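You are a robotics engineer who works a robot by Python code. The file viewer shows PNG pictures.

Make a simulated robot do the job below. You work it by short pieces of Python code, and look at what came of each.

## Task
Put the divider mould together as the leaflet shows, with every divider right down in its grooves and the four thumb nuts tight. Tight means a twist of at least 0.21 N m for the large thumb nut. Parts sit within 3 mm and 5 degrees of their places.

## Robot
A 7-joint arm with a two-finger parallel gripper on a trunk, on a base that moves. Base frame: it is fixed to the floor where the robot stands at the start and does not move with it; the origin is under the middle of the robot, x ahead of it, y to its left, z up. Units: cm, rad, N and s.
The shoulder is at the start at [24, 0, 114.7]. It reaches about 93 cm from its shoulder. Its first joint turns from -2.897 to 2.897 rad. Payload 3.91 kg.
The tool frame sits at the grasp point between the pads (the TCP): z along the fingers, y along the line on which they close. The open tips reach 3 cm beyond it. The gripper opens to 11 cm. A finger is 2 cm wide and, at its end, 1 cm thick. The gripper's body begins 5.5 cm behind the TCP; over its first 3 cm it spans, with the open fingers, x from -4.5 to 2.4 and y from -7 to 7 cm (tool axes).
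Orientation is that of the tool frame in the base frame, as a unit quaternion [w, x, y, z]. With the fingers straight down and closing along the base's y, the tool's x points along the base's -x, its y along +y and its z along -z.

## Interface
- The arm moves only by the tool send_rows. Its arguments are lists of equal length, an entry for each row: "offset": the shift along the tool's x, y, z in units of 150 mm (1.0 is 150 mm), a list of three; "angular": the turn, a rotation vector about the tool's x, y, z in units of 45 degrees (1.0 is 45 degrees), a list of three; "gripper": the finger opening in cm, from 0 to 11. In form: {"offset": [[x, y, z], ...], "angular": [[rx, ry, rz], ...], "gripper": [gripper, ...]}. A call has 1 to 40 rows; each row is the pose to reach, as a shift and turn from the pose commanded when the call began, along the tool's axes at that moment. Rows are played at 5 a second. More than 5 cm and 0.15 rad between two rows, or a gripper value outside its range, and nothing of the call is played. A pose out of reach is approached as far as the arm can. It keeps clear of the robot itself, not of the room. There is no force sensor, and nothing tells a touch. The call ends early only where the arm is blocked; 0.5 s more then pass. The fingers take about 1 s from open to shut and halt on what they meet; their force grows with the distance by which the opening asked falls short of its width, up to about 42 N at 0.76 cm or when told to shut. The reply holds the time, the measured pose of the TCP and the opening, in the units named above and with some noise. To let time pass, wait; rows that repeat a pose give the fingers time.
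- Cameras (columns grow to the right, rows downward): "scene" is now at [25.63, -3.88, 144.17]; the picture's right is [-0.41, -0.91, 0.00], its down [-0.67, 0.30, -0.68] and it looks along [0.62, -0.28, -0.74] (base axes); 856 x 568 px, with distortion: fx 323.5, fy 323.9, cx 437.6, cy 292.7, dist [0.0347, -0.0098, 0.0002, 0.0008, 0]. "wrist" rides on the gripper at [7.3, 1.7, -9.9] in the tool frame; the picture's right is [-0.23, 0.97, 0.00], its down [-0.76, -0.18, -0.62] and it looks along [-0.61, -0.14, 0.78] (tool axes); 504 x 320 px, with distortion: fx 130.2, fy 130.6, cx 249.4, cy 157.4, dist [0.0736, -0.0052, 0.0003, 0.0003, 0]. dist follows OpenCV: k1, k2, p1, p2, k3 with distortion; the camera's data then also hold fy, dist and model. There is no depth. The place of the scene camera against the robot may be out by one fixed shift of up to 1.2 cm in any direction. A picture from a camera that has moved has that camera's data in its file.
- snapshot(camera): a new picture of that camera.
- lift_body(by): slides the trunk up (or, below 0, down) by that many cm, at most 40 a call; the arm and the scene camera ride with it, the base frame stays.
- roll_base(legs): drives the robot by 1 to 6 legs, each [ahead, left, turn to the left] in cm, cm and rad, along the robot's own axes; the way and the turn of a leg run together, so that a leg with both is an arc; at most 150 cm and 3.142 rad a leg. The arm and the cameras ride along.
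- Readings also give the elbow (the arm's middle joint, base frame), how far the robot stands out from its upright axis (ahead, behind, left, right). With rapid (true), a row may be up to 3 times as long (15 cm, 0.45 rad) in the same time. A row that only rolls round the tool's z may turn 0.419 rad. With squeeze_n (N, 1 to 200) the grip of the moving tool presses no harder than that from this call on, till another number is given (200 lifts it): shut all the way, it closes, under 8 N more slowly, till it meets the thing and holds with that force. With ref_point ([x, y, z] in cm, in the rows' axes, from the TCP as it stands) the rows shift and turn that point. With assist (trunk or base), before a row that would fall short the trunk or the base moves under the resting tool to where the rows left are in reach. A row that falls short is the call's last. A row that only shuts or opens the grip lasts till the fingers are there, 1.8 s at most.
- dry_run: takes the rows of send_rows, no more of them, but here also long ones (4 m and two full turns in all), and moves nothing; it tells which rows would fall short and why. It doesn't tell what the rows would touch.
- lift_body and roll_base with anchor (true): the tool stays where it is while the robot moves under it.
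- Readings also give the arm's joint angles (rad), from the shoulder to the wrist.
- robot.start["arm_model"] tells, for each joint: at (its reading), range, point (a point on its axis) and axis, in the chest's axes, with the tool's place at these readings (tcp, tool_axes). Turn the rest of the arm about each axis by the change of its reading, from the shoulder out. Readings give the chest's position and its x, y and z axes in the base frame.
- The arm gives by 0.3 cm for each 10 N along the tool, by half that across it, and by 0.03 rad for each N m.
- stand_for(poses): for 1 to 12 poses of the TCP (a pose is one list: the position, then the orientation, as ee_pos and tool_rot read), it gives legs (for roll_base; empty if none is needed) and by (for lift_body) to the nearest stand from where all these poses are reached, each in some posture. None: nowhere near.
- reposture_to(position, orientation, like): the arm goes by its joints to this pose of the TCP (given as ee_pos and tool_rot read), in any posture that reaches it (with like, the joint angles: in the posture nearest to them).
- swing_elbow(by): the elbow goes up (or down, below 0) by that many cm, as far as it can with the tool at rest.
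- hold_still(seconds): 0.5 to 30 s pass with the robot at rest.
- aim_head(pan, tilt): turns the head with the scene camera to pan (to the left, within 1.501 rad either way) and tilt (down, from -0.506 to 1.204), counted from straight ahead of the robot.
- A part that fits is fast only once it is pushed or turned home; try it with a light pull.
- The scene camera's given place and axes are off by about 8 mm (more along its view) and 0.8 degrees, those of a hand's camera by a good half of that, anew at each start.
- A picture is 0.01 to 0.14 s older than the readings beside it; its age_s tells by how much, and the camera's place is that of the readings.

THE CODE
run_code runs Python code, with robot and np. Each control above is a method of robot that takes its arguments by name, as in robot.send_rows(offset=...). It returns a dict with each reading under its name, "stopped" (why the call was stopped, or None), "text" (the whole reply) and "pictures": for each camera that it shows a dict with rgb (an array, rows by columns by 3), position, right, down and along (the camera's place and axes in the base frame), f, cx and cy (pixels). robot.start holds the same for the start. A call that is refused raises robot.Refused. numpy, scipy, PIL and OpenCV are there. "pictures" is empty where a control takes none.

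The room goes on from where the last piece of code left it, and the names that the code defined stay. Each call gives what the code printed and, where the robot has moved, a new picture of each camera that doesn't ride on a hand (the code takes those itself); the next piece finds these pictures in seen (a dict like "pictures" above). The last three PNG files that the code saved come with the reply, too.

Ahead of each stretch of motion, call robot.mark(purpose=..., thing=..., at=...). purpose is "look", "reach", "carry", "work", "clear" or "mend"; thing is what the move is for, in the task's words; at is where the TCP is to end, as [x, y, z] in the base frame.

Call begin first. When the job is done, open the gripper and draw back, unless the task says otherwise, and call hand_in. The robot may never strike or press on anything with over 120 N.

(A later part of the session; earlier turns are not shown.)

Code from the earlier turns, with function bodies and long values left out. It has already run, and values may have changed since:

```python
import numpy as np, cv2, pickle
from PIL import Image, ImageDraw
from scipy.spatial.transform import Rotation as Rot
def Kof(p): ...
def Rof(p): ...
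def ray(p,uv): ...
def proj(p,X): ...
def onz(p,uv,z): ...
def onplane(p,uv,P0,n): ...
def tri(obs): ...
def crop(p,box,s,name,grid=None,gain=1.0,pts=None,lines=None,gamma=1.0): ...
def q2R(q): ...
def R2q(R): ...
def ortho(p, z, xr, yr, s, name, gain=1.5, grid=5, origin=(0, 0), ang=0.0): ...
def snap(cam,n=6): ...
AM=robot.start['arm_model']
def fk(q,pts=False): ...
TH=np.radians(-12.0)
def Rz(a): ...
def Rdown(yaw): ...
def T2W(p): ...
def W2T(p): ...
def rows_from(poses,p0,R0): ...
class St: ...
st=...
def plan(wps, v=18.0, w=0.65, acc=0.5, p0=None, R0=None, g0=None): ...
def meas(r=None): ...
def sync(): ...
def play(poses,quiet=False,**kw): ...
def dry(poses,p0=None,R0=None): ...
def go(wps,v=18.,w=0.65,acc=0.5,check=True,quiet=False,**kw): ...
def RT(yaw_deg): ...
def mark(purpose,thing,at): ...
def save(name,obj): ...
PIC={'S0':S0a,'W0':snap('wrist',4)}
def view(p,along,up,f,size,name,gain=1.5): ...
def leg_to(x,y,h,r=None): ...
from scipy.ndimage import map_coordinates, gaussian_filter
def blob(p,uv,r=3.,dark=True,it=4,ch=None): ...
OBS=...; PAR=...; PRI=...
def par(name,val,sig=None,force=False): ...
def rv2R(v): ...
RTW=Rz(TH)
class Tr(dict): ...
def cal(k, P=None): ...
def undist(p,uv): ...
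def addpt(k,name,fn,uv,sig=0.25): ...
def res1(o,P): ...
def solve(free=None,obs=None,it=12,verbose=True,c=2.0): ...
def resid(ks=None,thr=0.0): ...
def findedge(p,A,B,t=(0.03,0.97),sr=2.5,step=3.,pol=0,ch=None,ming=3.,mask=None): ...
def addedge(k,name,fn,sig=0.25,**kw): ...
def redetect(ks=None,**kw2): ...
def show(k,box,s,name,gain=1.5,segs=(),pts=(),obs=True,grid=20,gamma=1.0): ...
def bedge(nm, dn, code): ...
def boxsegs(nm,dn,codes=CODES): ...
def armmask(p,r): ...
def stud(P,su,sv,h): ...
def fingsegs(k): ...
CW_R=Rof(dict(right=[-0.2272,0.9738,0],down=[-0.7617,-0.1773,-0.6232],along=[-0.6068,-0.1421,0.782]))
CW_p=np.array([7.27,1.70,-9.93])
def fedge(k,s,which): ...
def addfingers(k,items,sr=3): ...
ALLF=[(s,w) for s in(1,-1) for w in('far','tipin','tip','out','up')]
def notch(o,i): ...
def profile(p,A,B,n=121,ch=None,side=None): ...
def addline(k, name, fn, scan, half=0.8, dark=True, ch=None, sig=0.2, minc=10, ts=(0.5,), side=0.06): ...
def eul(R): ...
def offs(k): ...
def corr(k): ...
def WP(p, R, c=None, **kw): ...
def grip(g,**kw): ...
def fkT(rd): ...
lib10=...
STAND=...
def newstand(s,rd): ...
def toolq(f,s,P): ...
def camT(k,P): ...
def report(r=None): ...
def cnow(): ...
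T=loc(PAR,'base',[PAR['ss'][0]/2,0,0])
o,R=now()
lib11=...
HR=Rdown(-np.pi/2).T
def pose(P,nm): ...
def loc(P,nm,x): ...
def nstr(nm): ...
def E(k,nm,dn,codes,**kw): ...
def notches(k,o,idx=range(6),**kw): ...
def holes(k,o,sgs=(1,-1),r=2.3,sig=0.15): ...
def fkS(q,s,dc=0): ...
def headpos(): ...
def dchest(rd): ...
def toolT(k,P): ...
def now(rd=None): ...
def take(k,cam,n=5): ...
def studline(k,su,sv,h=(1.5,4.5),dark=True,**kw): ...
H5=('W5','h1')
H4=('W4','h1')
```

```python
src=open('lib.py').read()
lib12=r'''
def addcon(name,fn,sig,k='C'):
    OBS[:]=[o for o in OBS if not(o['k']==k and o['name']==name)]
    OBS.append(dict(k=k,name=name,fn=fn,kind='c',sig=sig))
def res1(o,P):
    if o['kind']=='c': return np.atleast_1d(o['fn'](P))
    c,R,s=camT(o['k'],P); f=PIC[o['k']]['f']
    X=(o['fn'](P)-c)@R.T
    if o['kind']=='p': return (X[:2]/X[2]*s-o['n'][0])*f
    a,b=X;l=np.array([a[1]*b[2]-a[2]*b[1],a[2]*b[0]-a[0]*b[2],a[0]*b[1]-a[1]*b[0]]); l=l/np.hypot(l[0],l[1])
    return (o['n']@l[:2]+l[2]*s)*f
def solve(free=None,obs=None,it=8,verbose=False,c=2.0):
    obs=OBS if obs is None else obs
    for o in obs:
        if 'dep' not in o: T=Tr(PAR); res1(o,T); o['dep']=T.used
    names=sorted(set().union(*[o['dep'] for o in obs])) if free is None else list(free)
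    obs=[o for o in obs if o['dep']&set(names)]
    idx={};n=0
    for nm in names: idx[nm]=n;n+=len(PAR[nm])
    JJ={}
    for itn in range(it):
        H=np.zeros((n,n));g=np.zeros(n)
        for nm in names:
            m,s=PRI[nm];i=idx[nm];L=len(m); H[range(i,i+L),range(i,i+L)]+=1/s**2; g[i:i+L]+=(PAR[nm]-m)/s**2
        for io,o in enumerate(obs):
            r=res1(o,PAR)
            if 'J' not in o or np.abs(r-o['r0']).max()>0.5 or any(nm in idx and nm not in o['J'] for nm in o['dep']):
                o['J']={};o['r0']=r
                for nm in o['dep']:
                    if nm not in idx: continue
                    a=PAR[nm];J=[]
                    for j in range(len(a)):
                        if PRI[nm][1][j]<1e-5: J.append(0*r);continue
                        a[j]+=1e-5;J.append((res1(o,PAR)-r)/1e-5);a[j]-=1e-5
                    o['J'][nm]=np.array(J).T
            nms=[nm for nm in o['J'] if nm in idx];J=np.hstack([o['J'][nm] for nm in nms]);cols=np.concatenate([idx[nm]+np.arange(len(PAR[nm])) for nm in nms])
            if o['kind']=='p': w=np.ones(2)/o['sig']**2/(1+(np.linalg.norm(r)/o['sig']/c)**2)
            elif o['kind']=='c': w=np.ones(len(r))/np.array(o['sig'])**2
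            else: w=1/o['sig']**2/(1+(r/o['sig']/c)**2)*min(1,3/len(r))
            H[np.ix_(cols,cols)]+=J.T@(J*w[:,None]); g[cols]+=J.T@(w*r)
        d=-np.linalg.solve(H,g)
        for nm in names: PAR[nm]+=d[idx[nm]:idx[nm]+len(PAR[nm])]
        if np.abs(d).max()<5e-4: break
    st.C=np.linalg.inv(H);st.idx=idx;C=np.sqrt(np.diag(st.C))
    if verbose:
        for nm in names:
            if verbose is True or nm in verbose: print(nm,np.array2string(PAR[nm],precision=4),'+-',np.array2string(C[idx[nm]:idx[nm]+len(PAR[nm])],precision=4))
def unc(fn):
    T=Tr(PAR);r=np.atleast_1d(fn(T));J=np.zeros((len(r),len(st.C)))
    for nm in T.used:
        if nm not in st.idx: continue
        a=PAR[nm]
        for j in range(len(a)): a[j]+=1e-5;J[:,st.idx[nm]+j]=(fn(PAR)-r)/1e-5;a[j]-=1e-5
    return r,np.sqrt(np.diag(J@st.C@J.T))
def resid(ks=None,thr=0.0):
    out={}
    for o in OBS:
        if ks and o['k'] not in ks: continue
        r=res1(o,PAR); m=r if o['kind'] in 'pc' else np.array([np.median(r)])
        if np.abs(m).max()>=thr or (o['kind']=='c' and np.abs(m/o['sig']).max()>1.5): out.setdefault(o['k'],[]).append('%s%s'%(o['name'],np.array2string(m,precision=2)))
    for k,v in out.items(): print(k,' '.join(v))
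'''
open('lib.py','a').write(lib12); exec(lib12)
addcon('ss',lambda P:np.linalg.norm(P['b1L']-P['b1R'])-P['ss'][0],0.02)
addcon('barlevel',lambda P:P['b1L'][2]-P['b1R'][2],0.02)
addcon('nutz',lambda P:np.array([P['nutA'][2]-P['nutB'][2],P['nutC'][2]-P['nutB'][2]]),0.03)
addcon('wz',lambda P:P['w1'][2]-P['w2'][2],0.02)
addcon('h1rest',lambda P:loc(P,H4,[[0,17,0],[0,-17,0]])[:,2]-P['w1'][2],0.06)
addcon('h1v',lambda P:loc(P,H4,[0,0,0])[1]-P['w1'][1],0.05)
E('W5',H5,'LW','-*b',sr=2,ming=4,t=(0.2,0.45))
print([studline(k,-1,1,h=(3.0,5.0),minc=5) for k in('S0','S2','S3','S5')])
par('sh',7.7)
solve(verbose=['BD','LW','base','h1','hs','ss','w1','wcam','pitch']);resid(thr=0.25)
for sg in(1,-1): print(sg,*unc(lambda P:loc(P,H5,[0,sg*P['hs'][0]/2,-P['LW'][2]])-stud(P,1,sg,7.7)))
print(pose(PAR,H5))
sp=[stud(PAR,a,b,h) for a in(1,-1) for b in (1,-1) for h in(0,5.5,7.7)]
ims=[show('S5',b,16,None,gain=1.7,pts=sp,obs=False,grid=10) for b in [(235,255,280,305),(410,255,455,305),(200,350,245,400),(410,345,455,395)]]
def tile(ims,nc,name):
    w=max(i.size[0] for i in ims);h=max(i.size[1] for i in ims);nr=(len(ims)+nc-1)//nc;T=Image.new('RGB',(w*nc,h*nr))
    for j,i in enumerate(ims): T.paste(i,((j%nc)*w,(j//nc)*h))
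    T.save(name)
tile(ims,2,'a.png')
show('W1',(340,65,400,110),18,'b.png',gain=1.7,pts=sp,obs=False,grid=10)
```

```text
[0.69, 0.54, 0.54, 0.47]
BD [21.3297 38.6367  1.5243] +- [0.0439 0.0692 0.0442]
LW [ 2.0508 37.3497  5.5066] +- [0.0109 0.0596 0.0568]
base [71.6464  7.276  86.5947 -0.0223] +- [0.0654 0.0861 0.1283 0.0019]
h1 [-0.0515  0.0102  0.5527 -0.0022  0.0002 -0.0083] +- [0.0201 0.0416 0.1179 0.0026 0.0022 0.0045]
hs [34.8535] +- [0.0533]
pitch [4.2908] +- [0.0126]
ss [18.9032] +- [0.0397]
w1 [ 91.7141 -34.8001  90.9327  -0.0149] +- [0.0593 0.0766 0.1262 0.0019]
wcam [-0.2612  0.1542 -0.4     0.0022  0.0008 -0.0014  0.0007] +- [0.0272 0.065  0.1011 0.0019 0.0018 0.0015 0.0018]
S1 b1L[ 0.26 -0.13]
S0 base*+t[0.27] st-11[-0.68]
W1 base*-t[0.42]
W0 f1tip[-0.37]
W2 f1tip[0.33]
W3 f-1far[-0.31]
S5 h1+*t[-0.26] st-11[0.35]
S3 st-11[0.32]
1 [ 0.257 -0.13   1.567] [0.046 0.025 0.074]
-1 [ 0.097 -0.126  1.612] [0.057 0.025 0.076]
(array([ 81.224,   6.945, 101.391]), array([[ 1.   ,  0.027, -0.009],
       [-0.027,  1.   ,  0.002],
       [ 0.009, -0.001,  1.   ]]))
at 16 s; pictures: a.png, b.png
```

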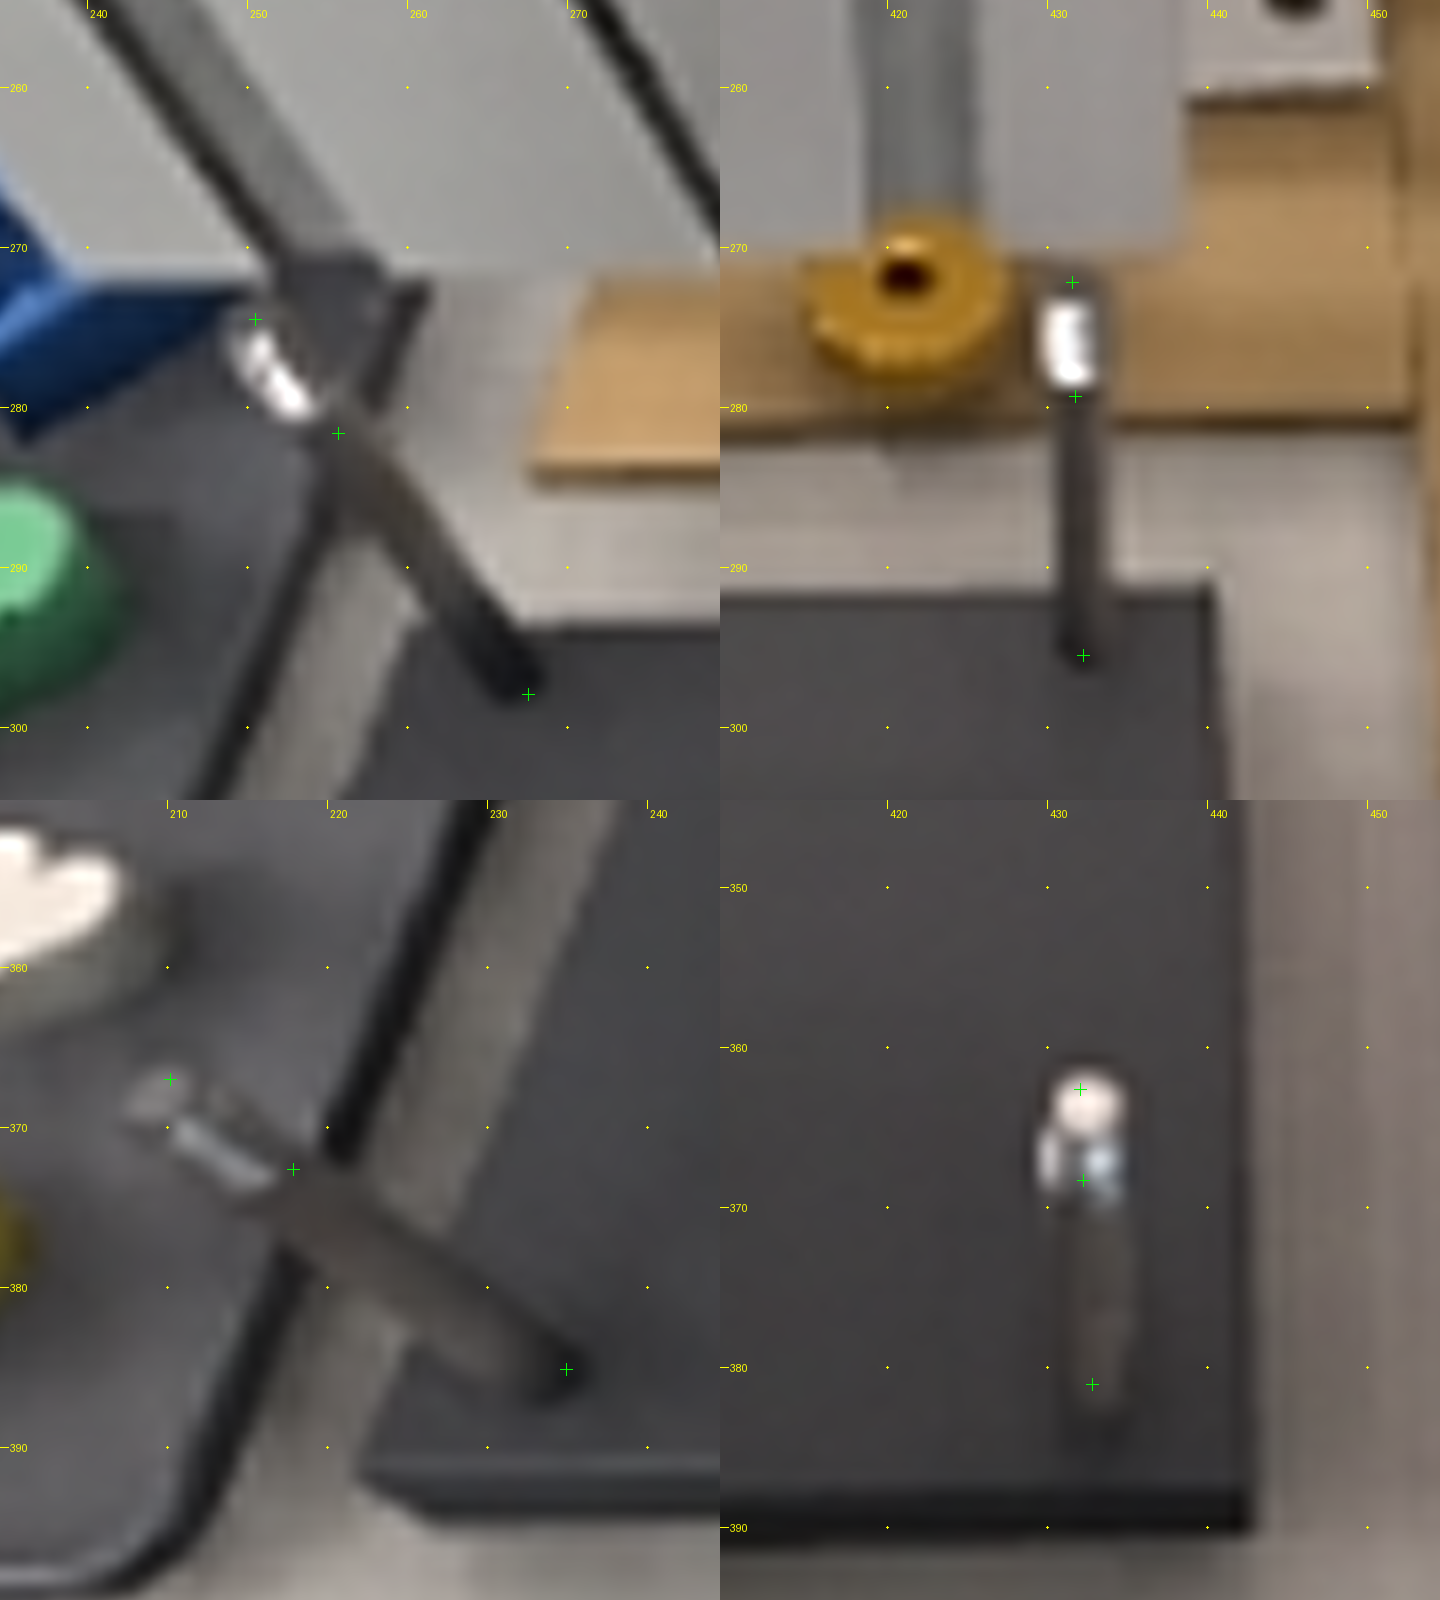

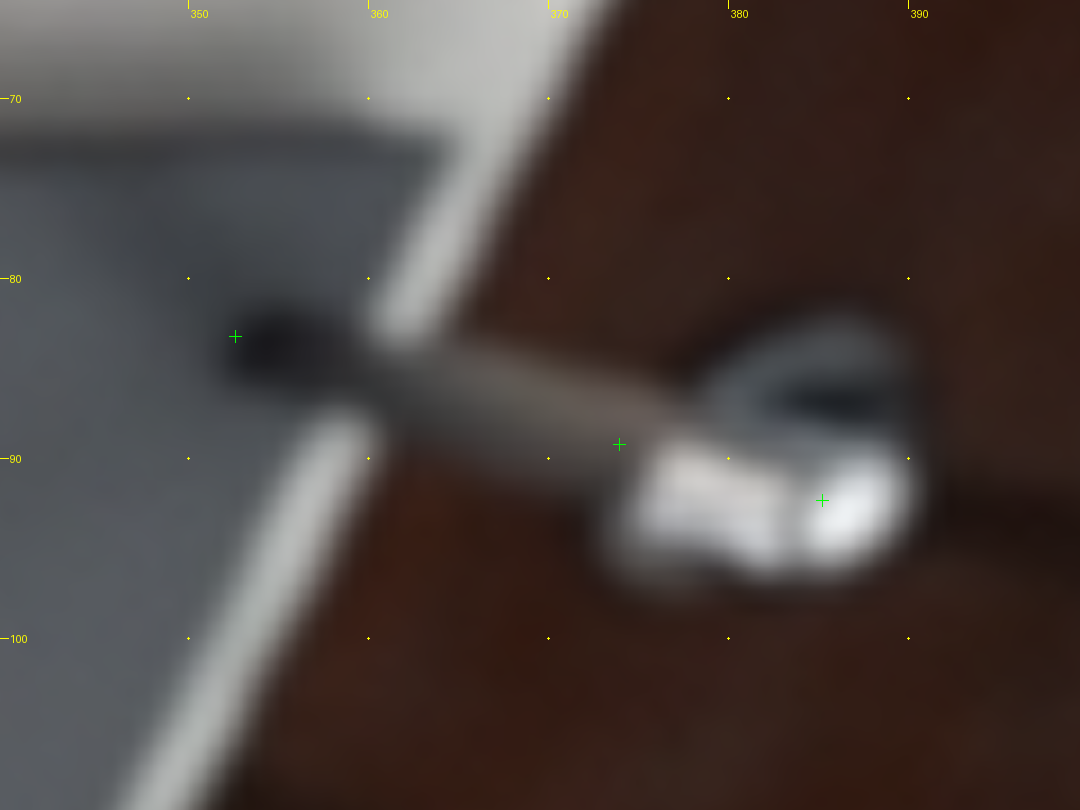

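```python
lib13=r'''
GAM=2.2
def linimg(p):
    if p.get('_g')!=GAM: p['_lin']=(255*(np.clip(p['rgb'],0,255)/255.)**GAM).astype(np.float32);p['_g']=GAM
    return p['_lin']
def findedge(p,A,B,t=(0.03,0.97),sr=2.5,step=3.,pol=0,ch=None,ming=3.,mask=None):
    A=np.array(A);B=np.array(B);ts=np.linspace(t[0],t[1],400);X=A+(B-A)*ts[:,None]
    dz=(X-p['position'])@p['along']; ok=dz/np.linalg.norm(X-p['position'],axis=1)>0.35
    if ok.sum()<3: return np.zeros((0,2))
    uv=proj(p,X[ok]);H,W=p['rgb'].shape[:2]
    tg=np.gradient(uv,axis=0);s=np.r_[0,np.cumsum(np.linalg.norm(np.diff(uv,axis=0),axis=1))];tg/=np.linalg.norm(tg,axis=1,keepdims=True)
    n=max(2,int(s[-1]/step)+1);ii=np.searchsorted(s,np.linspace(0,s[-1],n)).clip(0,len(s)-1);out=[]
    a=linimg(p);ds=np.arange(-sr-3,sr+3.01,0.25)
    for i in ii:
        u,v=uv[i]
        if not(3<u<W-4 and 3<v<H-4): continue
        if mask is not None and mask[int(v+.5),int(u+.5)]: continue
        nn=np.array([-tg[i,1],tg[i,0]]);pr=0
        for e in (-1,0,1):
            q=uv[i]+e*tg[i]*min(1,s[-1]/4)+ds[:,None]*nn
            pr=pr+cv2.remap(a,q[:,0].astype(np.float32)[None],q[:,1].astype(np.float32)[None],cv2.INTER_CUBIC,borderMode=cv2.BORDER_REPLICATE)[0]/3
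        def grad(pr):
            gr=gaussian_filter(np.gradient(pr,0.25,axis=0),(2,0),mode='nearest')
            if ch is not None: gm=gr@np.array(ch,float); return gm*pol if pol else np.abs(gm)
            if pol: return gr.mean(1)*pol
            return np.linalg.norm(gr,axis=1)/1.732
        g0=grad(255*(np.clip(pr,0.01,None)/255)**(1/GAM));gm=grad(pr)
        c=[j for j in range(1,len(ds)-1) if abs(ds[j])<=sr and gm[j]>=gm[j-1] and gm[j]>gm[j+1] and g0[j]>ming]
        if not c: continue
        j=max(c,key=lambda j:g0[j]*np.exp(-0.5*(ds[j]/sr)**2))
        x=ds[j]+0.25*0.5*(gm[j-1]-gm[j+1])/(gm[j-1]-2*gm[j]+gm[j+1])
        out.append(uv[i]+x*nn)
    return np.array(out).reshape(-1,2)
def tile(ims,nc,name):
    w=max(i.size[0] for i in ims);h=max(i.size[1] for i in ims);nr=(len(ims)+nc-1)//nc;T=Image.new('RGB',(w*nc,h*nr))
    for j,i in enumerate(ims): T.paste(i,((j%nc)*w,(j//nc)*h))
    T.save(name)
'''
open('lib.py','a').write(lib13); exec(lib13)
for k,uv in [('S5',(432.5,363.5)),('W1',(386.7,92.7)),('S0',(456.6,318)),('S1',(456.6,317.8))]:
    b=blob(PIC[k],uv,2.2 if k!='W1' else 3,dark=False,it=1);print(k,b); addpt(k,'tipNR',lambda P:stud(P,-1,-1,P['sh'][0]),b if k=='S5' else uv,0.25 if k=='S5' else 0.4)
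addpt('S5','tipNL',lambda P:stud(P,-1,1,P['sh'][0]),(209.4,368.2),0.3)
addpt('W1','tipFR',lambda P:stud(P,1,-1,P['sh'][0]),(256.3,94.6),0.4)
OBS[:]=[o for o in OBS if o['name']!='st-11' and (o['k'],o['name'])!=('W1','base*-t')]
def cost():
    return sum((np.log1p((res1(o,PAR)/o['sig']/2)**2)*min(1,3/len(o['n']))).sum() for o in OBS if o['kind']!='c')
for GAM in (1.0,1.6,2.2):
    redetect();solve(verbose=['BD','LW','base','h1','hs','ss','sh','pitch','fing']);print('GAM',GAM,cost())
    for sg in(1,-1): print(sg,*unc(lambda P:loc(P,H5,[0,sg*P['hs'][0]/2,-P['LW'][2]])-stud(P,1,sg,P['sh'][0])))
resid(thr=0.25)
```

```text
S5 [432.398 363.722]
W1 [386.43   92.894]
S0 [456.726 318.097]
S1 [456.653 318.105]
BD [21.2295 38.4822  1.5297] +- [0.0439 0.0712 0.0442]
LW [ 2.0451 37.3097  5.5   ] +- [0.0109 0.06   0.0575]
base [71.5479  7.2671 86.6034 -0.0202] +- [0.1164 0.2101 0.2272 0.002 ]
h1 [-0.0312  0.0352  0.4686 -0.0016 -0.0021 -0.0071] +- [0.0931 0.1997 0.2187 0.003  0.0022 0.0047]
hs [34.8317] +- [0.0537]
pitch [4.2847] +- [0.0126]
sh [7.6641] +- [0.0571]
ss [19.05] +- [0.0445]
GAM 1.0 36.34219788324322
1 [ 0.283 -0.121  1.461] [0.046 0.024 0.09 ]
-1 [ 0.054 -0.115  1.58 ] [0.06  0.024 0.094]
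BD [21.2374 38.488   1.5695] +- [0.0442 0.0714 0.0446]
LW [ 2.0092 37.289   5.4893] +- [0.0107 0.0601 0.0576]
base [71.5552  7.2695 86.6169 -0.0202] +- [0.1165 0.2101 0.2271 0.002 ]
h1 [-0.0296  0.0404  0.468  -0.0016 -0.0018 -0.0061] +- [0.0931 0.1997 0.2186 0.003  0.0022 0.0048]
hs [34.8334] +- [0.0537]
pitch [4.285] +- [0.0125]
sh [7.6509] +- [0.0573]
ss [19.0464] +- [0.0446]
GAM 1.6 34.95369652815851
1 [ 0.279 -0.12   1.474] [0.046 0.024 0.09 ]
-1 [ 0.05  -0.114  1.586] [0.06  0.024 0.095]
BD [21.2436 38.4945  1.6091] +- [0.0446 0.0716 0.0448]
LW [ 1.9786 37.2718  5.4802] +- [0.0106 0.0601 0.0572]
base [71.5572  7.2705 86.632  -0.0202] +- [0.1166 0.2101 0.2272 0.002 ]
h1 [-0.0288  0.0429  0.4686 -0.0015 -0.0015 -0.005 ] +- [0.0931 0.1997 0.2186 0.003  0.0022 0.005 ]
hs [34.8345] +- [0.0538]
pitch [4.2849] +- [0.0126]
sh [7.6379] +- [0.0574]
ss [19.0432] +- [0.0447]
GAM 2.2 37.932828374592816
1 [ 0.275 -0.119  1.487] [0.047 0.024 0.091]
-1 [ 0.047 -0.114  1.589] [0.06  0.024 0.095]
S5 tipNR[-0.03 -0.25] tipNL[ 0.25 -0.15]
W1 tipNR[-0.62  0.36] tipFR[-0.25  1.67] base+*t[0.51]
at 16 s; pictures: none, as the robot has not moved
```

```python
GAM=1.7
redetect()
addfingers('W0',[i for i in ALLF if i not in[(1,'up'),(-1,'tipin')]],sr=2); addfingers('W2',[i for i in ALLF if i not in[(1,'tipin'),(1,'out')]],sr=2); addfingers('W3',[i for i in ALLF if i not in[(1,'tipin'),(1,'up')]],sr=2)
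OBS[:]=[o for o in OBS if (o['k'],o['name'])!=('W1','tipFR')]
# the held wall is centred between the pads
addcon('h1mid',lambda P:P['h1'][0]-P['h1'][5]*1.8,0.03)
solve(verbose=['BD','LW','base','h1','hs','ss','sh','pitch','fing','wcam']);resid(thr=0.25)
for sg in(1,-1): print(sg,*unc(lambda P:loc(P,H5,[0,sg*P['hs'][0]/2,-P['LW'][2]])-stud(P,1,sg,P['sh'][0])))
print(pose(PAR,H5));report()
```

```text
BD [21.2437 38.4903  1.5743] +- [0.044  0.071  0.0448]
LW [ 2.0043 37.2859  5.4832] +- [0.0106 0.0596 0.0578]
base [71.6103  7.2453 86.7399 -0.0214] +- [0.0649 0.0855 0.1278 0.0019]
fing [0.9636 0.0513 3.0244 0.9453 1.3798 0.9435] +- [0.0152 0.0166 0.0918 0.0275 0.0236 0.0387]
h1 [-0.0157 -0.014   0.5894 -0.0041 -0.0017 -0.0061] +- [0.0176 0.0408 0.1166 0.0025 0.0022 0.0046]
hs [34.8346] +- [0.0533]
pitch [4.2861] +- [0.0125]
sh [7.651] +- [0.0577]
ss [19.0502] +- [0.0449]
wcam [-0.2781  0.1658 -0.4198  0.0025  0.0019 -0.0025  0.    ] +- [0.0269 0.0645 0.1    0.0019 0.0018 0.0015 0.0018]
S5 tipNR[-0.07 -0.26]
W1 tipNR[-0.65  0.42] base+*t[0.37]
W0 f1tip[-0.33]
1 [ 0.273 -0.125  1.485] [0.045 0.024 0.09 ]
-1 [ 0.028 -0.119  1.603] [0.057 0.023 0.092]
(array([ 81.252,   6.94 , 101.418]), array([[ 1.   ,  0.028, -0.006],
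       [-0.028,  1.   ,  0.004],
       [ 0.006, -0.003,  1.   ]]))
t 15.7 tool [ 81.225   6.964 100.828] yaw -91.42 [-1.6  0.3] | act-cmd [-0.118  0.246  0.228] [-1.6  0.3  0.4] dq [-6.2  1.7 -4.7 -1.2 -4.7  3.3  6.2] | gap 1.97 q [-1.353, 1.669, 1.461, 1.941, 1.438, 1.637, 1.0] cz 114.49
at 16 s; pictures: none, as the robot has not moved
```

```python
lib14=r'''
def toolfor(h,o,R):
    # tool pose (table frame) that puts the held part h at pose o,R
    q=PAR[h];Rh=rv2R([q[4],q[5],0])@rv2R([0,0,q[3]]);H=R@Rh.T
    return np.array(o)-H@q[:3],H@HR.T
def perr(h,o,R,pts):
    o1,R1=pose(PAR,(None,h));pts=np.array(pts,float)
    return (o1+pts@R1.T)-(np.array(o)+pts@R.T)
'''
open('lib.py','a').write(lib14); exec(lib14)
def wallpose(su,zb): return loc(PAR,'base',[su*PAR['ss'][0]/2,0,zb+PAR['LW'][2]]),Rz(PAR['base'][3]+(0 if su>0 else np.pi))
ends=[[0,17.4,-5.48],[0,-17.4,-5.48]]
print(perr('h1',*wallpose(1,7.65),ends))
r=go([WP(*toolfor('h1',*wallpose(1,8.05)),cnow())],v=3)
print(perr('h1',*wallpose(1,7.65),ends))
```

```text
[[ 0.238 -0.112  1.487]
 [-0.023 -0.106  1.601]]
t 16.8 tool [81.292  6.902 99.656] yaw -90.84 [-2.6  1.8] | act-cmd [0.029 0.092 0.2  ] [-5.9 -4.   3. ] dq [-3.8 -0.6 -5.5 -1.9 -4.  -1.1  2. ] | gap 1.97 q [-1.351, 1.655, 1.482, 1.944, 1.457, 1.623, 0.988] cz 114.49 
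[[ 0.123 -0.175  0.298]
 [ 0.213 -0.177  0.447]]
at 17 s; pictures: scene
```

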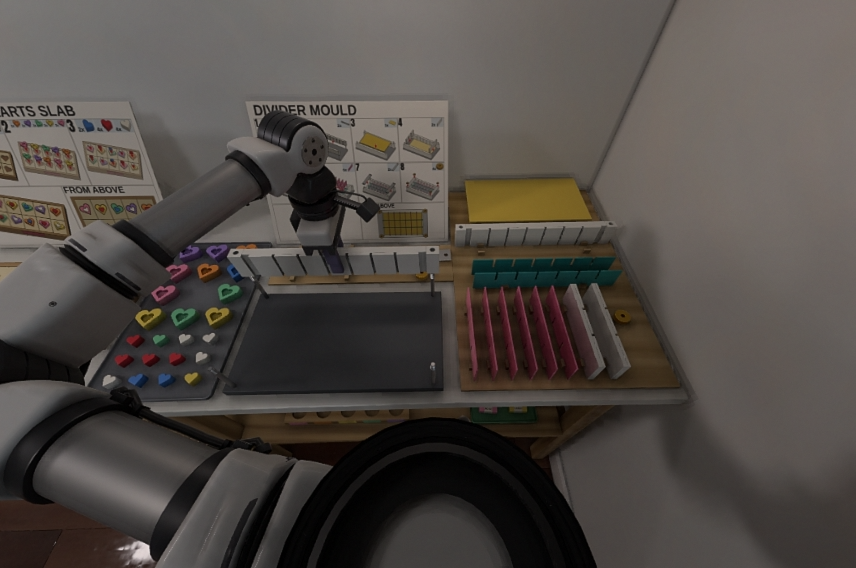

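```python
c=cnow();c=(c[0]*0.6+0.4*np.array([0.035,0.14,0.22]),c[1])
r=go([WP(*toolfor('h1',*wallpose(1,7.85)),c)],v=2)
print(perr('h1',*wallpose(1,7.65),ends))
take('W6','wrist',3);take('S6','scene',4);H6=('W6','h1')
holes('S6',H6,r=3)
E('S6','base','BD','+*t *+t *-t',sr=2,ming=6); E('S6','base','BD','-*b',sr=2,ming=6);E('S6','base','BD','-*t',sr=1.5,ming=2);holes('S6','w2')
E('S6',H6,'LW','-*t -*b',sr=2,ming=5);E('S6',H6,'LW','-+* --*',sr=2,ming=5,t=(0.1,0.9))
E('W6','base','BD','-*t',sr=3,ming=6);addpt('W6','b1L',lambda P:P['b1L'],blob(PIC['W6'],proj(cal('W6'),PAR['b1L']),3.5),0.25);addpt('W6','nutA',lambda P:P['nutA'],blob(PIC['W6'],proj(cal('W6'),PAR['nutA']),2.5),0.25)
solve(verbose=['h1','dW6','dS6','dW5']);resid(['S6','W6'])
for sg in(1,-1): print(sg,*unc(lambda P:loc(P,H6,[0,sg*P['hs'][0]/2,-P['LW'][2]])-stud(P,1,sg,P['sh'][0])))
```

```text
t 17.7 tool [81.04   7.155 99.461] yaw -90.86 [ 6.5 11.1] | act-cmd [-0.074  0.209  0.186] [-1.2  1.   5.3] dq [-4.4  1.8 -3.5 -2.1 -4.4  2.9  0.7] | gap 1.97 q [-1.354, 1.658, 1.489, 1.946, 1.459, 1.628, 0.99] cz 114.49 
[[-0.17   0.122  0.258]
 [-0.09   0.121  0.097]]
dS6 [-0.0055  0.0084  0.0045 -0.     -0.     -0.    ] +- [0.0239 0.0252 0.0245 0.0004 0.0004 0.0004]
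dW5 [ 0.0376 -0.0314 -0.0048 -0.0003  0.0001  0.0003] +- [0.0361 0.0365 0.0353 0.0009 0.0009 0.0009]
dW6 [ 0.0094  0.0229  0.0067  0.0003 -0.0003  0.0003] +- [0.0362 0.0367 0.0352 0.0009 0.0009 0.0009]
h1 [-0.0204 -0.0215  0.606  -0.0036 -0.0013 -0.0067] +- [0.0166 0.0401 0.1156 0.0023 0.0021 0.0044]
S6 h1h1[ 0.16 -0.09] h1h-1[-0.1  -0.05] base+*t[-0.07] base*+t[0.02] base*-t[0.11] base-*b[-0.06] base-*t[0.1] w2h1[-0.02  0.01] w2h-1[0.14 0.  ] h1-*t[0.08] h1-*b[0.05] h1-+*[0.05] h1--*[0.03]
W6 base-*t[-0.03] b1L[0.08 0.06] nutA[-0.    0.04]
1 [-0.167  0.168  0.295] [0.044 0.025 0.083]
-1 [-0.052  0.166  0.108] [0.054 0.025 0.086]
at 18 s; pictures: scene
```

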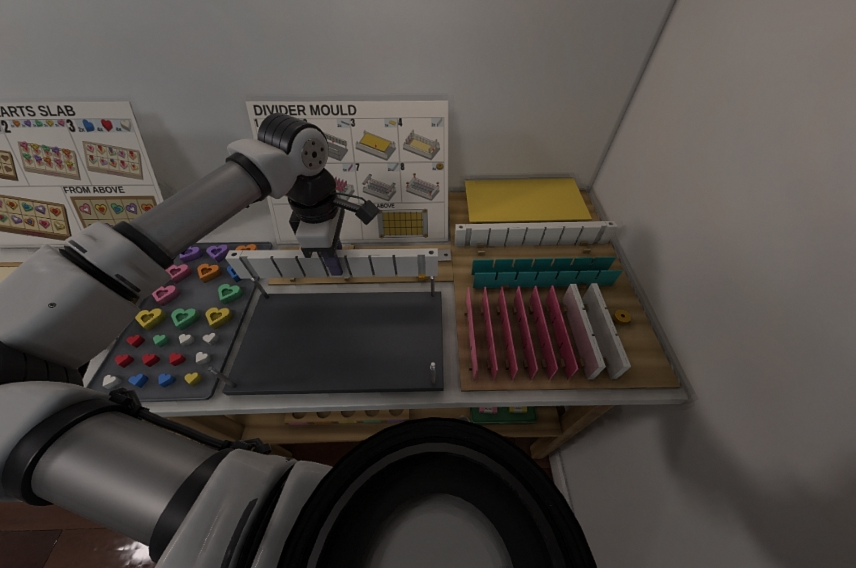

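```python
def shift(*ds,v=3,acc=0.3,**kw):
    p=st.p.copy();w=[]
    for d in ds: p=p+T2W(d);w.append(dict(p=p.copy()))
    return go(w,v=v,acc=acc,check=False,**kw)
r=shift([0.115,-0.15,0],[0,0,-0.7],v=1.5)
print(perr('h1',*wallpose(1,7.65),ends))
```

```text
t 19.2 tool [81.17   7.002 98.688] yaw -90.92 [ 5.7 10.4] | act-cmd [-0.06   0.206  0.113] [-2.   0.3  4.1] dq [-4.6  0.5 -2.5 -1.9 -3.1  1.4  2. ] | gap 1.97 q [-1.349, 1.648, 1.503, 1.946, 1.473, 1.618, 0.988] cz 114.49 
[[-0.026 -0.015 -0.509]
 [ 0.034 -0.015 -0.657]]
at 19 s; pictures: scene
```

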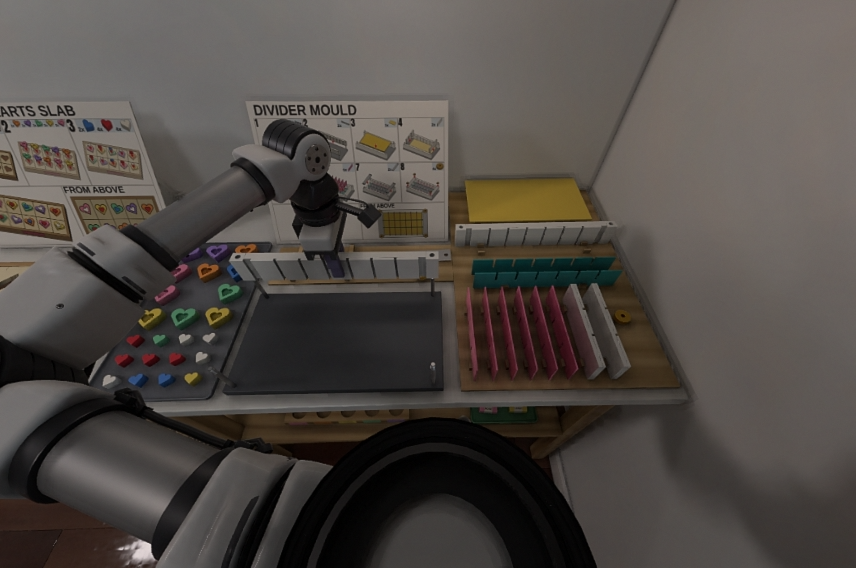

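```python
r=shift([0,0,-7.2],v=4,acc=0.5)
print(perr('h1',*wallpose(1,0),ends))
take('W7','wrist',3);take('S7','scene',4);H7=('W7','h1')
show('S7',(220,230,460,330),7,'a.png',segs=boxsegs(H7,'LW',['-*t','-*b','+*t','-+*','--*']),gain=1.7)
show('W7',(130,0,430,200),5,'b.png',segs=boxsegs(H7,'LW',['-*t','-*b','+*t'])+boxsegs('base','BD',['-*t']),gain=1.6)
```

```text
t 21.8 tool [81.187  6.971 91.784] yaw -91.12 [-0.4  7.9] | act-cmd [-0.042  0.175  0.409] [-8.1 -2.2  0.7] dq [ -7.2   1.7  -9.6  -0.9 -10.6   1.8   8. ] | gap 1.97 q [-1.349, 1.555, 1.62, 1.951, 1.599, 1.538, 0.99] cz 114.44 
[[ 0.063 -0.076  0.131]
 [ 0.004 -0.075  0.195]]
at 22 s; pictures: scene, a.png, b.png
```

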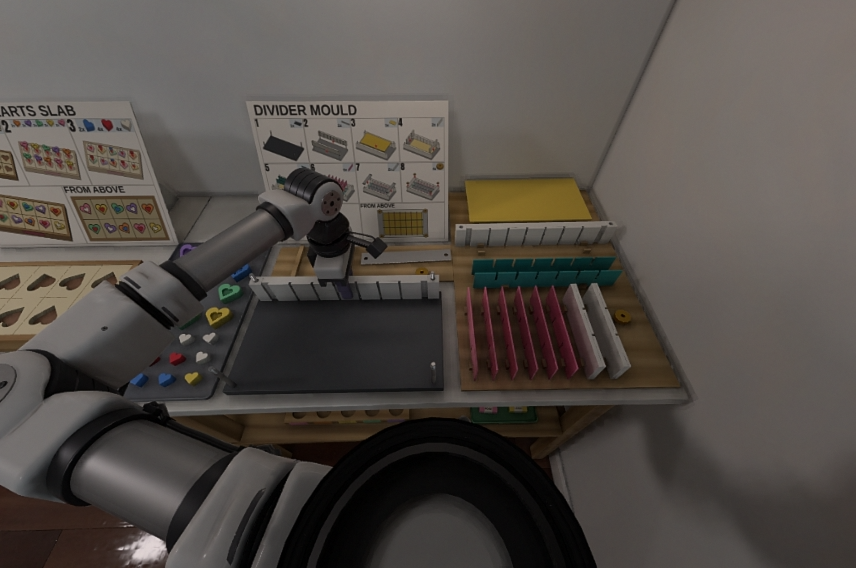

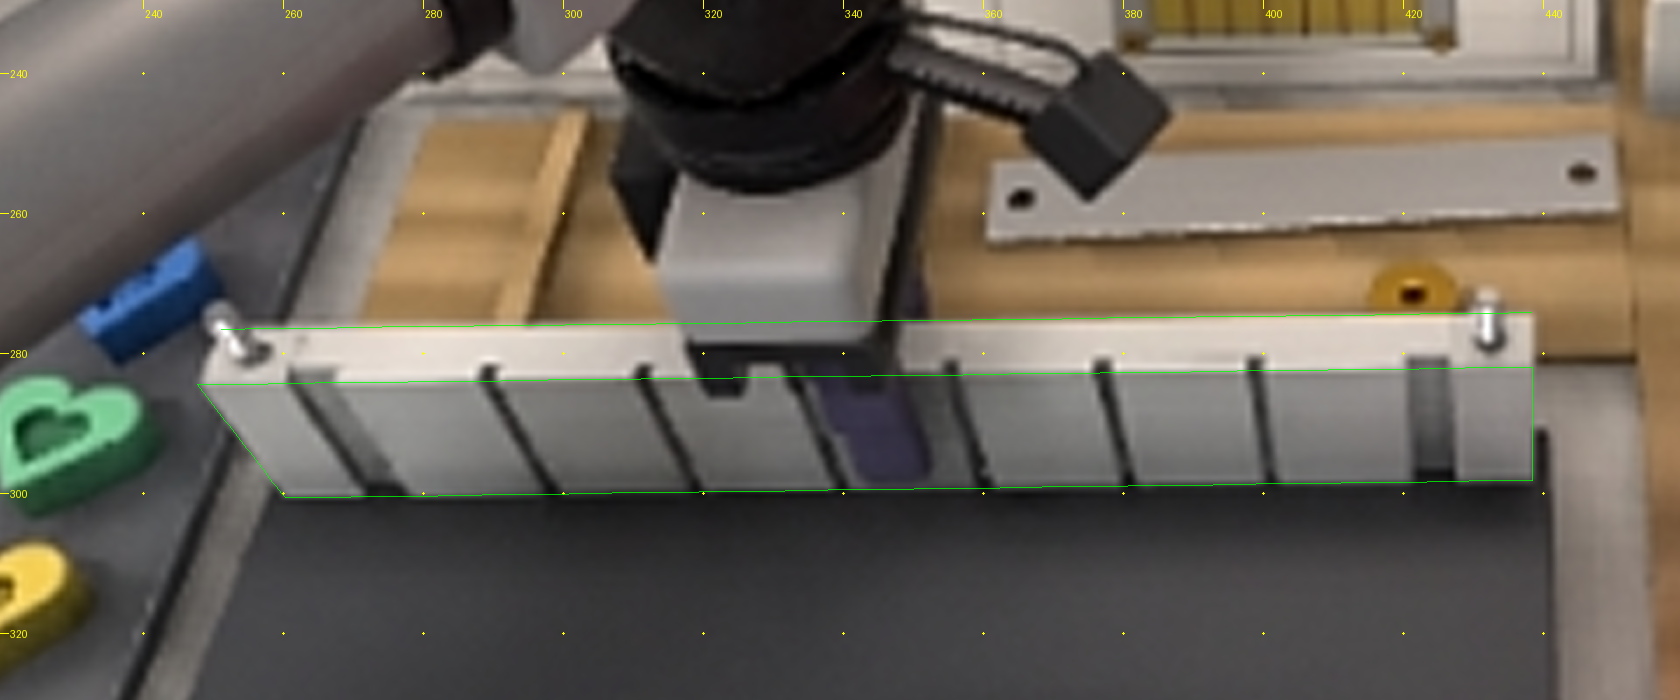

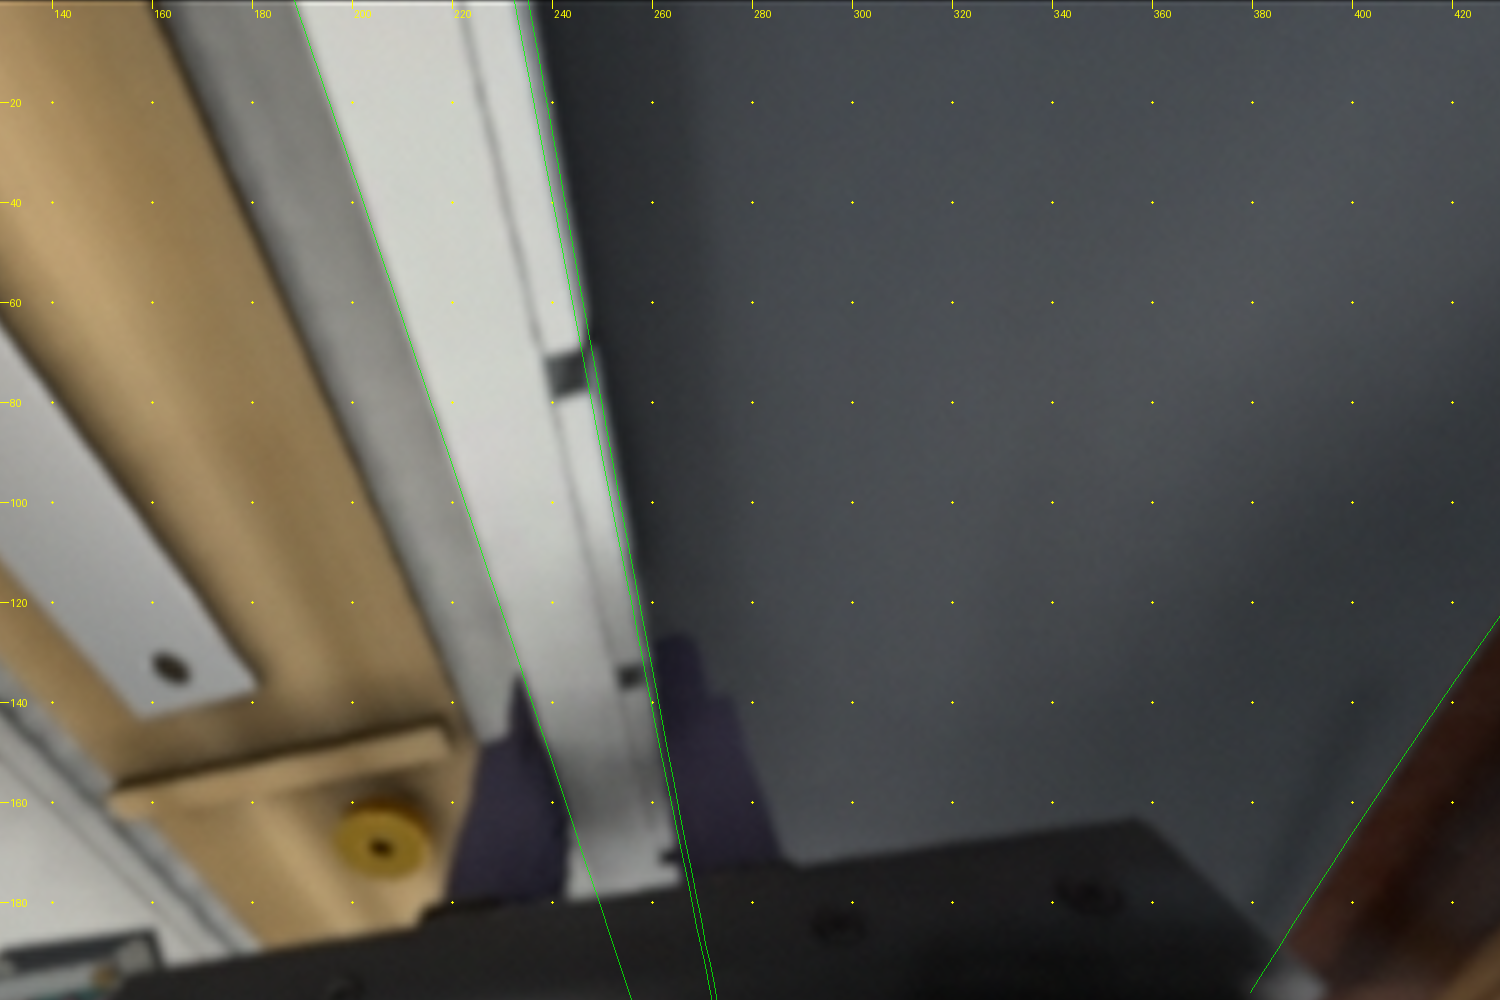

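```python
mark('work','long wall',st.p)
r=shift([0,0,-0.35],v=2)
print(perr('h1',*wallpose(1,0),ends))
addpt('W7','b1L',lambda P:P['b1L'],blob(PIC['W7'],proj(cal('W7'),PAR['b1L']),5),0.3);addpt('W7','nutA',lambda P:P['nutA'],blob(PIC['W7'],proj(cal('W7'),PAR['nutA']),2.8),0.25)
E('W7','base','BD','-*t',sr=3,ming=4)
E('S7','base','BD','*+t *-t',sr=2,ming=6,t=(0.03,0.8)); E('S7','base','BD','-*b',sr=2,ming=6);E('S7','base','BD','-*t',sr=1.5,ming=2);holes('S7','w2')
E('S7',H7,'LW','-*t -*b',sr=2,ming=5);E('S7',H7,'LW','--*',sr=2,ming=5,t=(0.1,0.6));E('S7',H7,'LW','+*t',sr=2,ming=5,t=(0.1,0.9))
for nm in('b1L','b1R'): addpt('S7',nm,(lambda P,nm=nm:P[nm]),blob(PIC['S7'],proj(cal('S7'),PAR[nm]),2),0.25)
solve(verbose=['h1','dW7','dS7','base','LW']);resid(['S7','W7'])
for sg in(1,-1): print(sg,*unc(lambda P:loc(P,H7,[0,sg*P['hs'][0]/2,-P['LW'][2]])-stud(P,1,sg,0)))
```

```text
t 22.3 tool [81.156  6.937 91.756] yaw -91.12 [-0.4  6.7] | act-cmd [-0.073  0.141  0.73 ] [-8.2 -3.4  0.6] dq [ -8.4   5.4 -15.4   2.  -15.5   4.9   6.6] | gap 1.97 q [-1.349, 1.555, 1.621, 1.951, 1.6, 1.536, 0.99] cz 114.45 
[[ 0.039 -0.111  0.102]
 [-0.022 -0.109  0.167]]
LW [ 1.9991 37.2653  5.4639] +- [0.0099 0.0492 0.0405]
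base [71.6062  7.2121 86.767  -0.0215] +- [0.052  0.073  0.1203 0.0017]
dS7 [-0.0086  0.0081 -0.      0.      0.0001  0.    ] +- [0.0239 0.0249 0.0246 0.0004 0.0004 0.0004]
dW7 [ 0.0157  0.0031 -0.0177 -0.     -0.0001  0.0001] +- [0.0328 0.0343 0.0315 0.0009 0.0009 0.0009]
h1 [-0.0204 -0.0242  0.6124 -0.0036 -0.0013 -0.0062] +- [0.0164 0.0394 0.1148 0.0022 0.0021 0.0043]
W7 b1L[ 0.03 -0.04] nutA[0.05 0.  ] base-*t[0.]
S7 base*+t[-0.01] base*-t[0.13] base-*b[-0.04] base-*t[0.03] w2h1[-0.02  0.01] w2h-1[ 0.06 -0.  ] h1-*t[0.13] h1-*b[0.1] h1--*[-0.] h1+*t[-0.04] b1L[-0.01 -0.05] b1R[ 0.11 -0.02]
1 [ 0.087 -0.068  0.117] [0.044 0.031 0.06 ]
-1 [ 0.033 -0.066  0.181] [0.05  0.03  0.064]
at 22 s; pictures: scene
```

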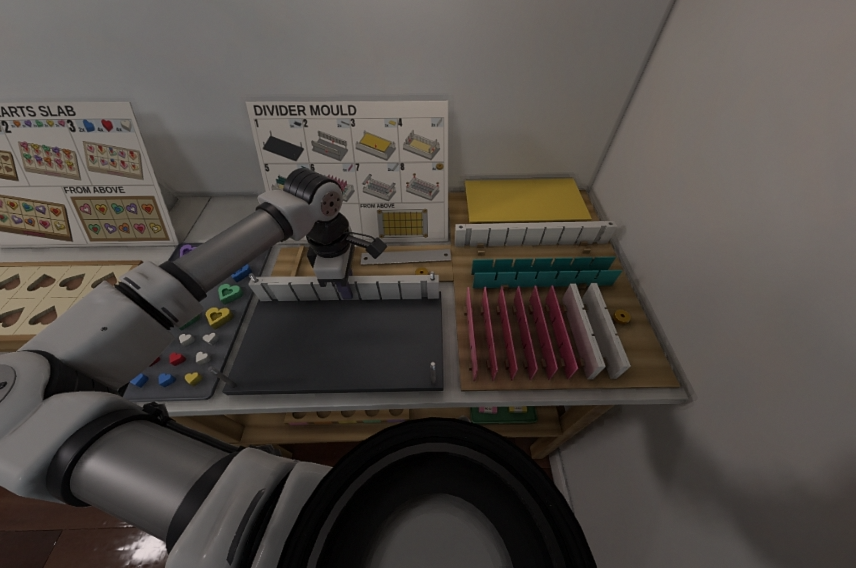

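```python
addcon('h1seat',lambda P:np.array([(loc(P,H7,[0,sg*17.4,-P['LW'][2]])-stud(P,1,sg,0))[2] for sg in(1,-1)]),0.04)
solve(verbose=['h1','base','LW','w2','wcam'])
print('leaflet top corners',tri([(cal('S0'),(252.2,130.8)),(cal('S5'),(246.5,101.2))]),tri([(cal('S0'),(426,117.5)),(cal('S5'),(448.5,100.5))]))
C0=(np.array([0.0,0.18,0.22]),np.eye(3))
w2=PAR['w2'].copy();o,R=now()
mark('clear','long wall',T2W([o[0],o[1],99]))
p=st.p+T2W([0,0,0.5])
r=play([(p,st.R,3.6)],quiet=True)
mark('reach','long wall',T2W([w2[0],w2[1],90.5]))
y2=90+np.degrees(w2[3])
wps=[WP([o[0],o[1],100.5],-91,C0,v=14,r=4),WP([84,-16,102],-5,C0,r=10),WP([w2[0],w2[1],100.5],y2,C0,r=3),WP([w2[0],w2[1],95.0],y2,C0,v=8)]
r=go(wps,v=20,w=0.72)
take('W8','wrist');take('S8','scene',4)
show('W8',(0,0,504,320),3,'b.png',segs=boxsegs('w2','LW',['-*t','+*t']),gain=1.6)
```

```text
LW [ 2.0001 37.2714  5.5155] +- [0.0099 0.0489 0.0363]
base [71.5649  7.2122 86.785  -0.0211] +- [0.0497 0.0723 0.1202 0.0017]
h1 [-0.0147 -0.0137  0.5754 -0.0024 -0.0004 -0.0064] +- [0.0162 0.0392 0.1138 0.002  0.0017 0.0043]
w2 [ 96.9204 -34.8664  90.9502  -0.013 ] +- [0.063  0.08   0.123  0.0018]
wcam [-0.3029  0.1628 -0.413   0.0024  0.0036 -0.0022  0.0001] +- [0.024  0.0635 0.0996 0.0017 0.0016 0.0015 0.0017]
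leaflet top corners (array([114.87 ,  27.333, 111.045]), [array([0.18, 0.29]), array([-0.2 , -0.36])]) (array([114.352, -15.088, 110.948]), [array([0.2 , 0.41]), array([-0.2 , -0.53])])
t 29.8 tool [ 96.821 -35.07   95.07 ] yaw 89.49 [-1.8  2.3] | act-cmd [-0.099 -0.023  0.29 ] [-1.7  2.3  4. ] dq [-1.8  3.7 -3.4  2.9 -4.5  3.7 -4.8] | gap 3.55 q [-0.168, 1.747, 1.815, 1.189, 1.311, 1.415, -2.538] cz 114.65
at 30 s; pictures: scene, b.png
```

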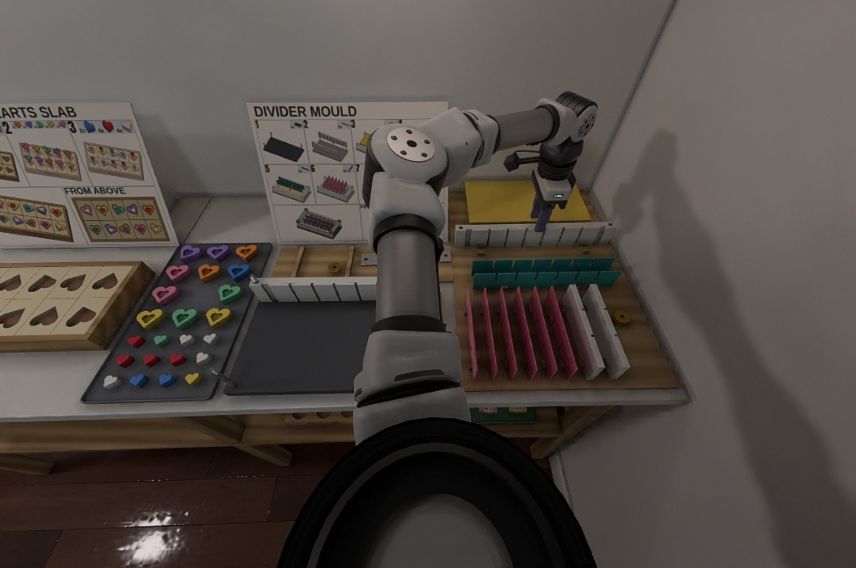

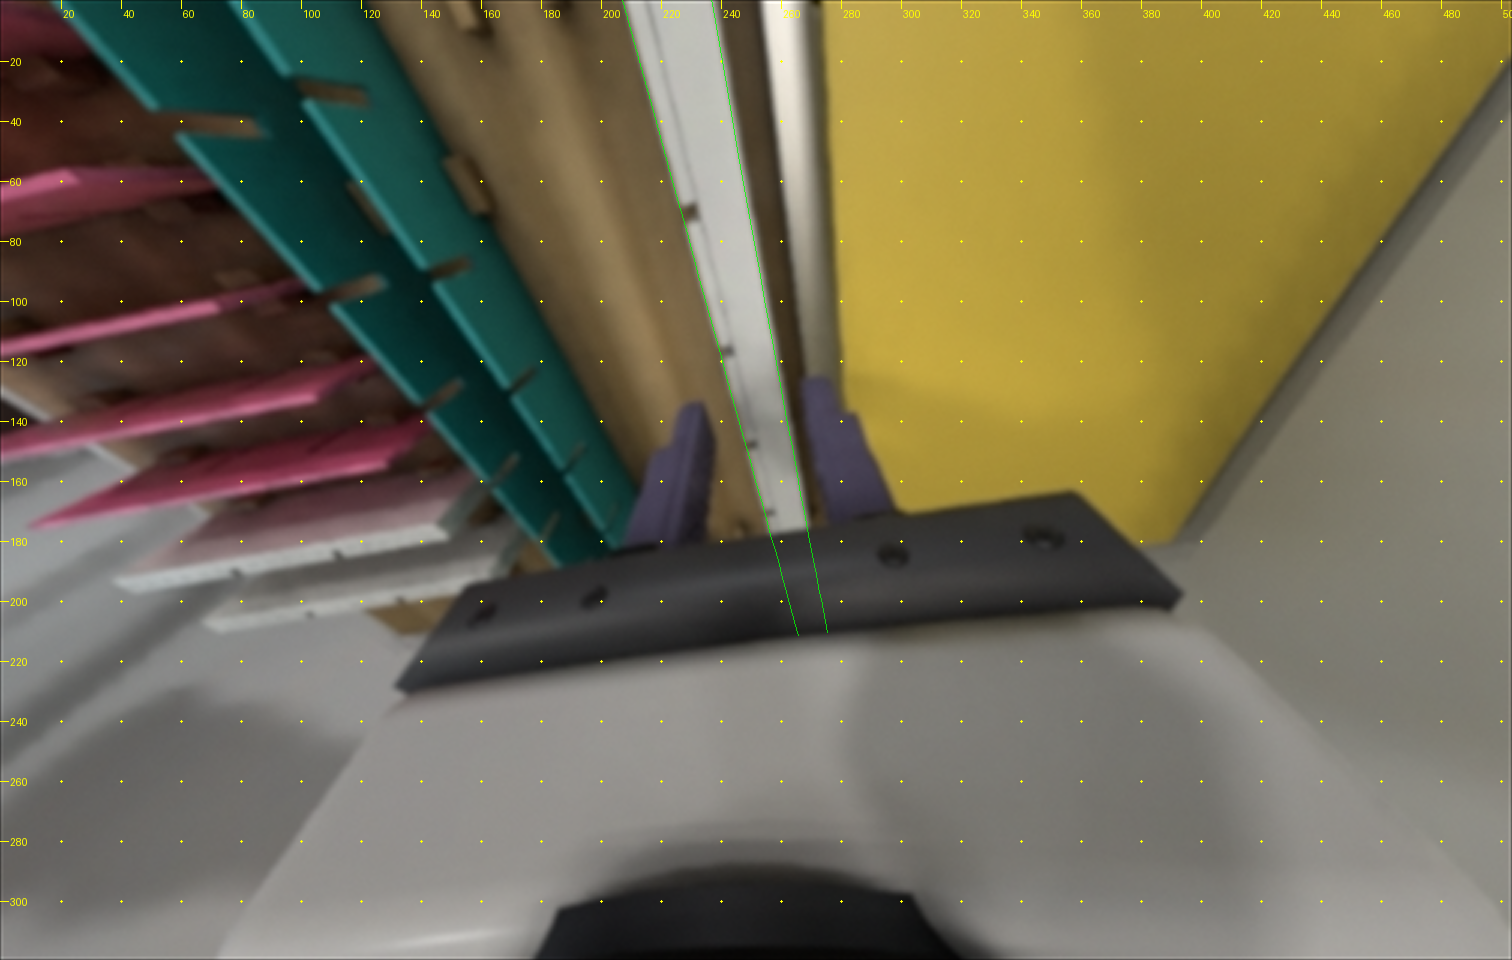

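```python
for it in range(2):
    E('W8','w2','LW','+*t -*t',sr=3,ming=6);print(notches('W8','w2'));addfingers('W8',[i for i in ALLF if i not in[(1,'tipin')]],sr=2)
    solve()
solve(verbose=['w2','wcam','dW8','fing','base']);resid(['W8'])
print(tri([(cal('S5'),(464.5,179.3)),(cal('W2'),(177,173.5))]),tri([(cal('S5'),(570,177.5)),(cal('W2'),(49,23.5))]))
print(tri([(cal('S1'),(530,175.7)),(cal('W2'),(49,23.5))]))
show('S5',(440,160,640,290),8,'a.png',obs=False,gain=1.7)
```

```text
[None, None, 0.47, 0.44, 0.4, None]
[None, None, 0.47, 0.43, 0.4, None]
base [71.5636  7.1514 86.8509 -0.0209] +- [0.0493 0.0644 0.1144 0.0016]
dW8 [-0.0317  0.0331 -0.0524  0.0001  0.      0.0002] +- [0.0327 0.0416 0.04   0.001  0.001  0.0009]
fing [0.9656 0.074  3.0411 0.9509 1.3928 0.9554] +- [0.0141 0.0113 0.0913 0.0237 0.0192 0.0319]
w2 [ 96.9195 -34.9248  91.0384  -0.0127] +- [0.0574 0.0723 0.1148 0.0018]
wcam [-0.3117  0.1787 -0.5015  0.0027  0.0036 -0.0032 -0.0001] +- [0.0229 0.0627 0.0887 0.0016 0.0015 0.0014 0.0016]
W8 w2+*t[0.07] w2-*t[-0.07] w2n2[0.27] w2n3[0.] w2n4[-0.05] f1far[0.12] f1up[0.27] f-1far[0.02] f-1tipin[-0.03] f-1tip[0.01] f-1out[-0.07] f-1up[-0.23]
(array([117.447, -20.362,  89.475]), [array([0.15, 0.56]), array([-0.38,  0.45])]) (array([118.206, -49.997,  88.495]), [array([0.67, 0.68]), array([-0.31,  2.03])])
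(array([116.999, -49.908,  89.434]), [array([-0.1 , -0.08]), array([ 0.05, -0.33])])
at 30 s; pictures: a.png
```

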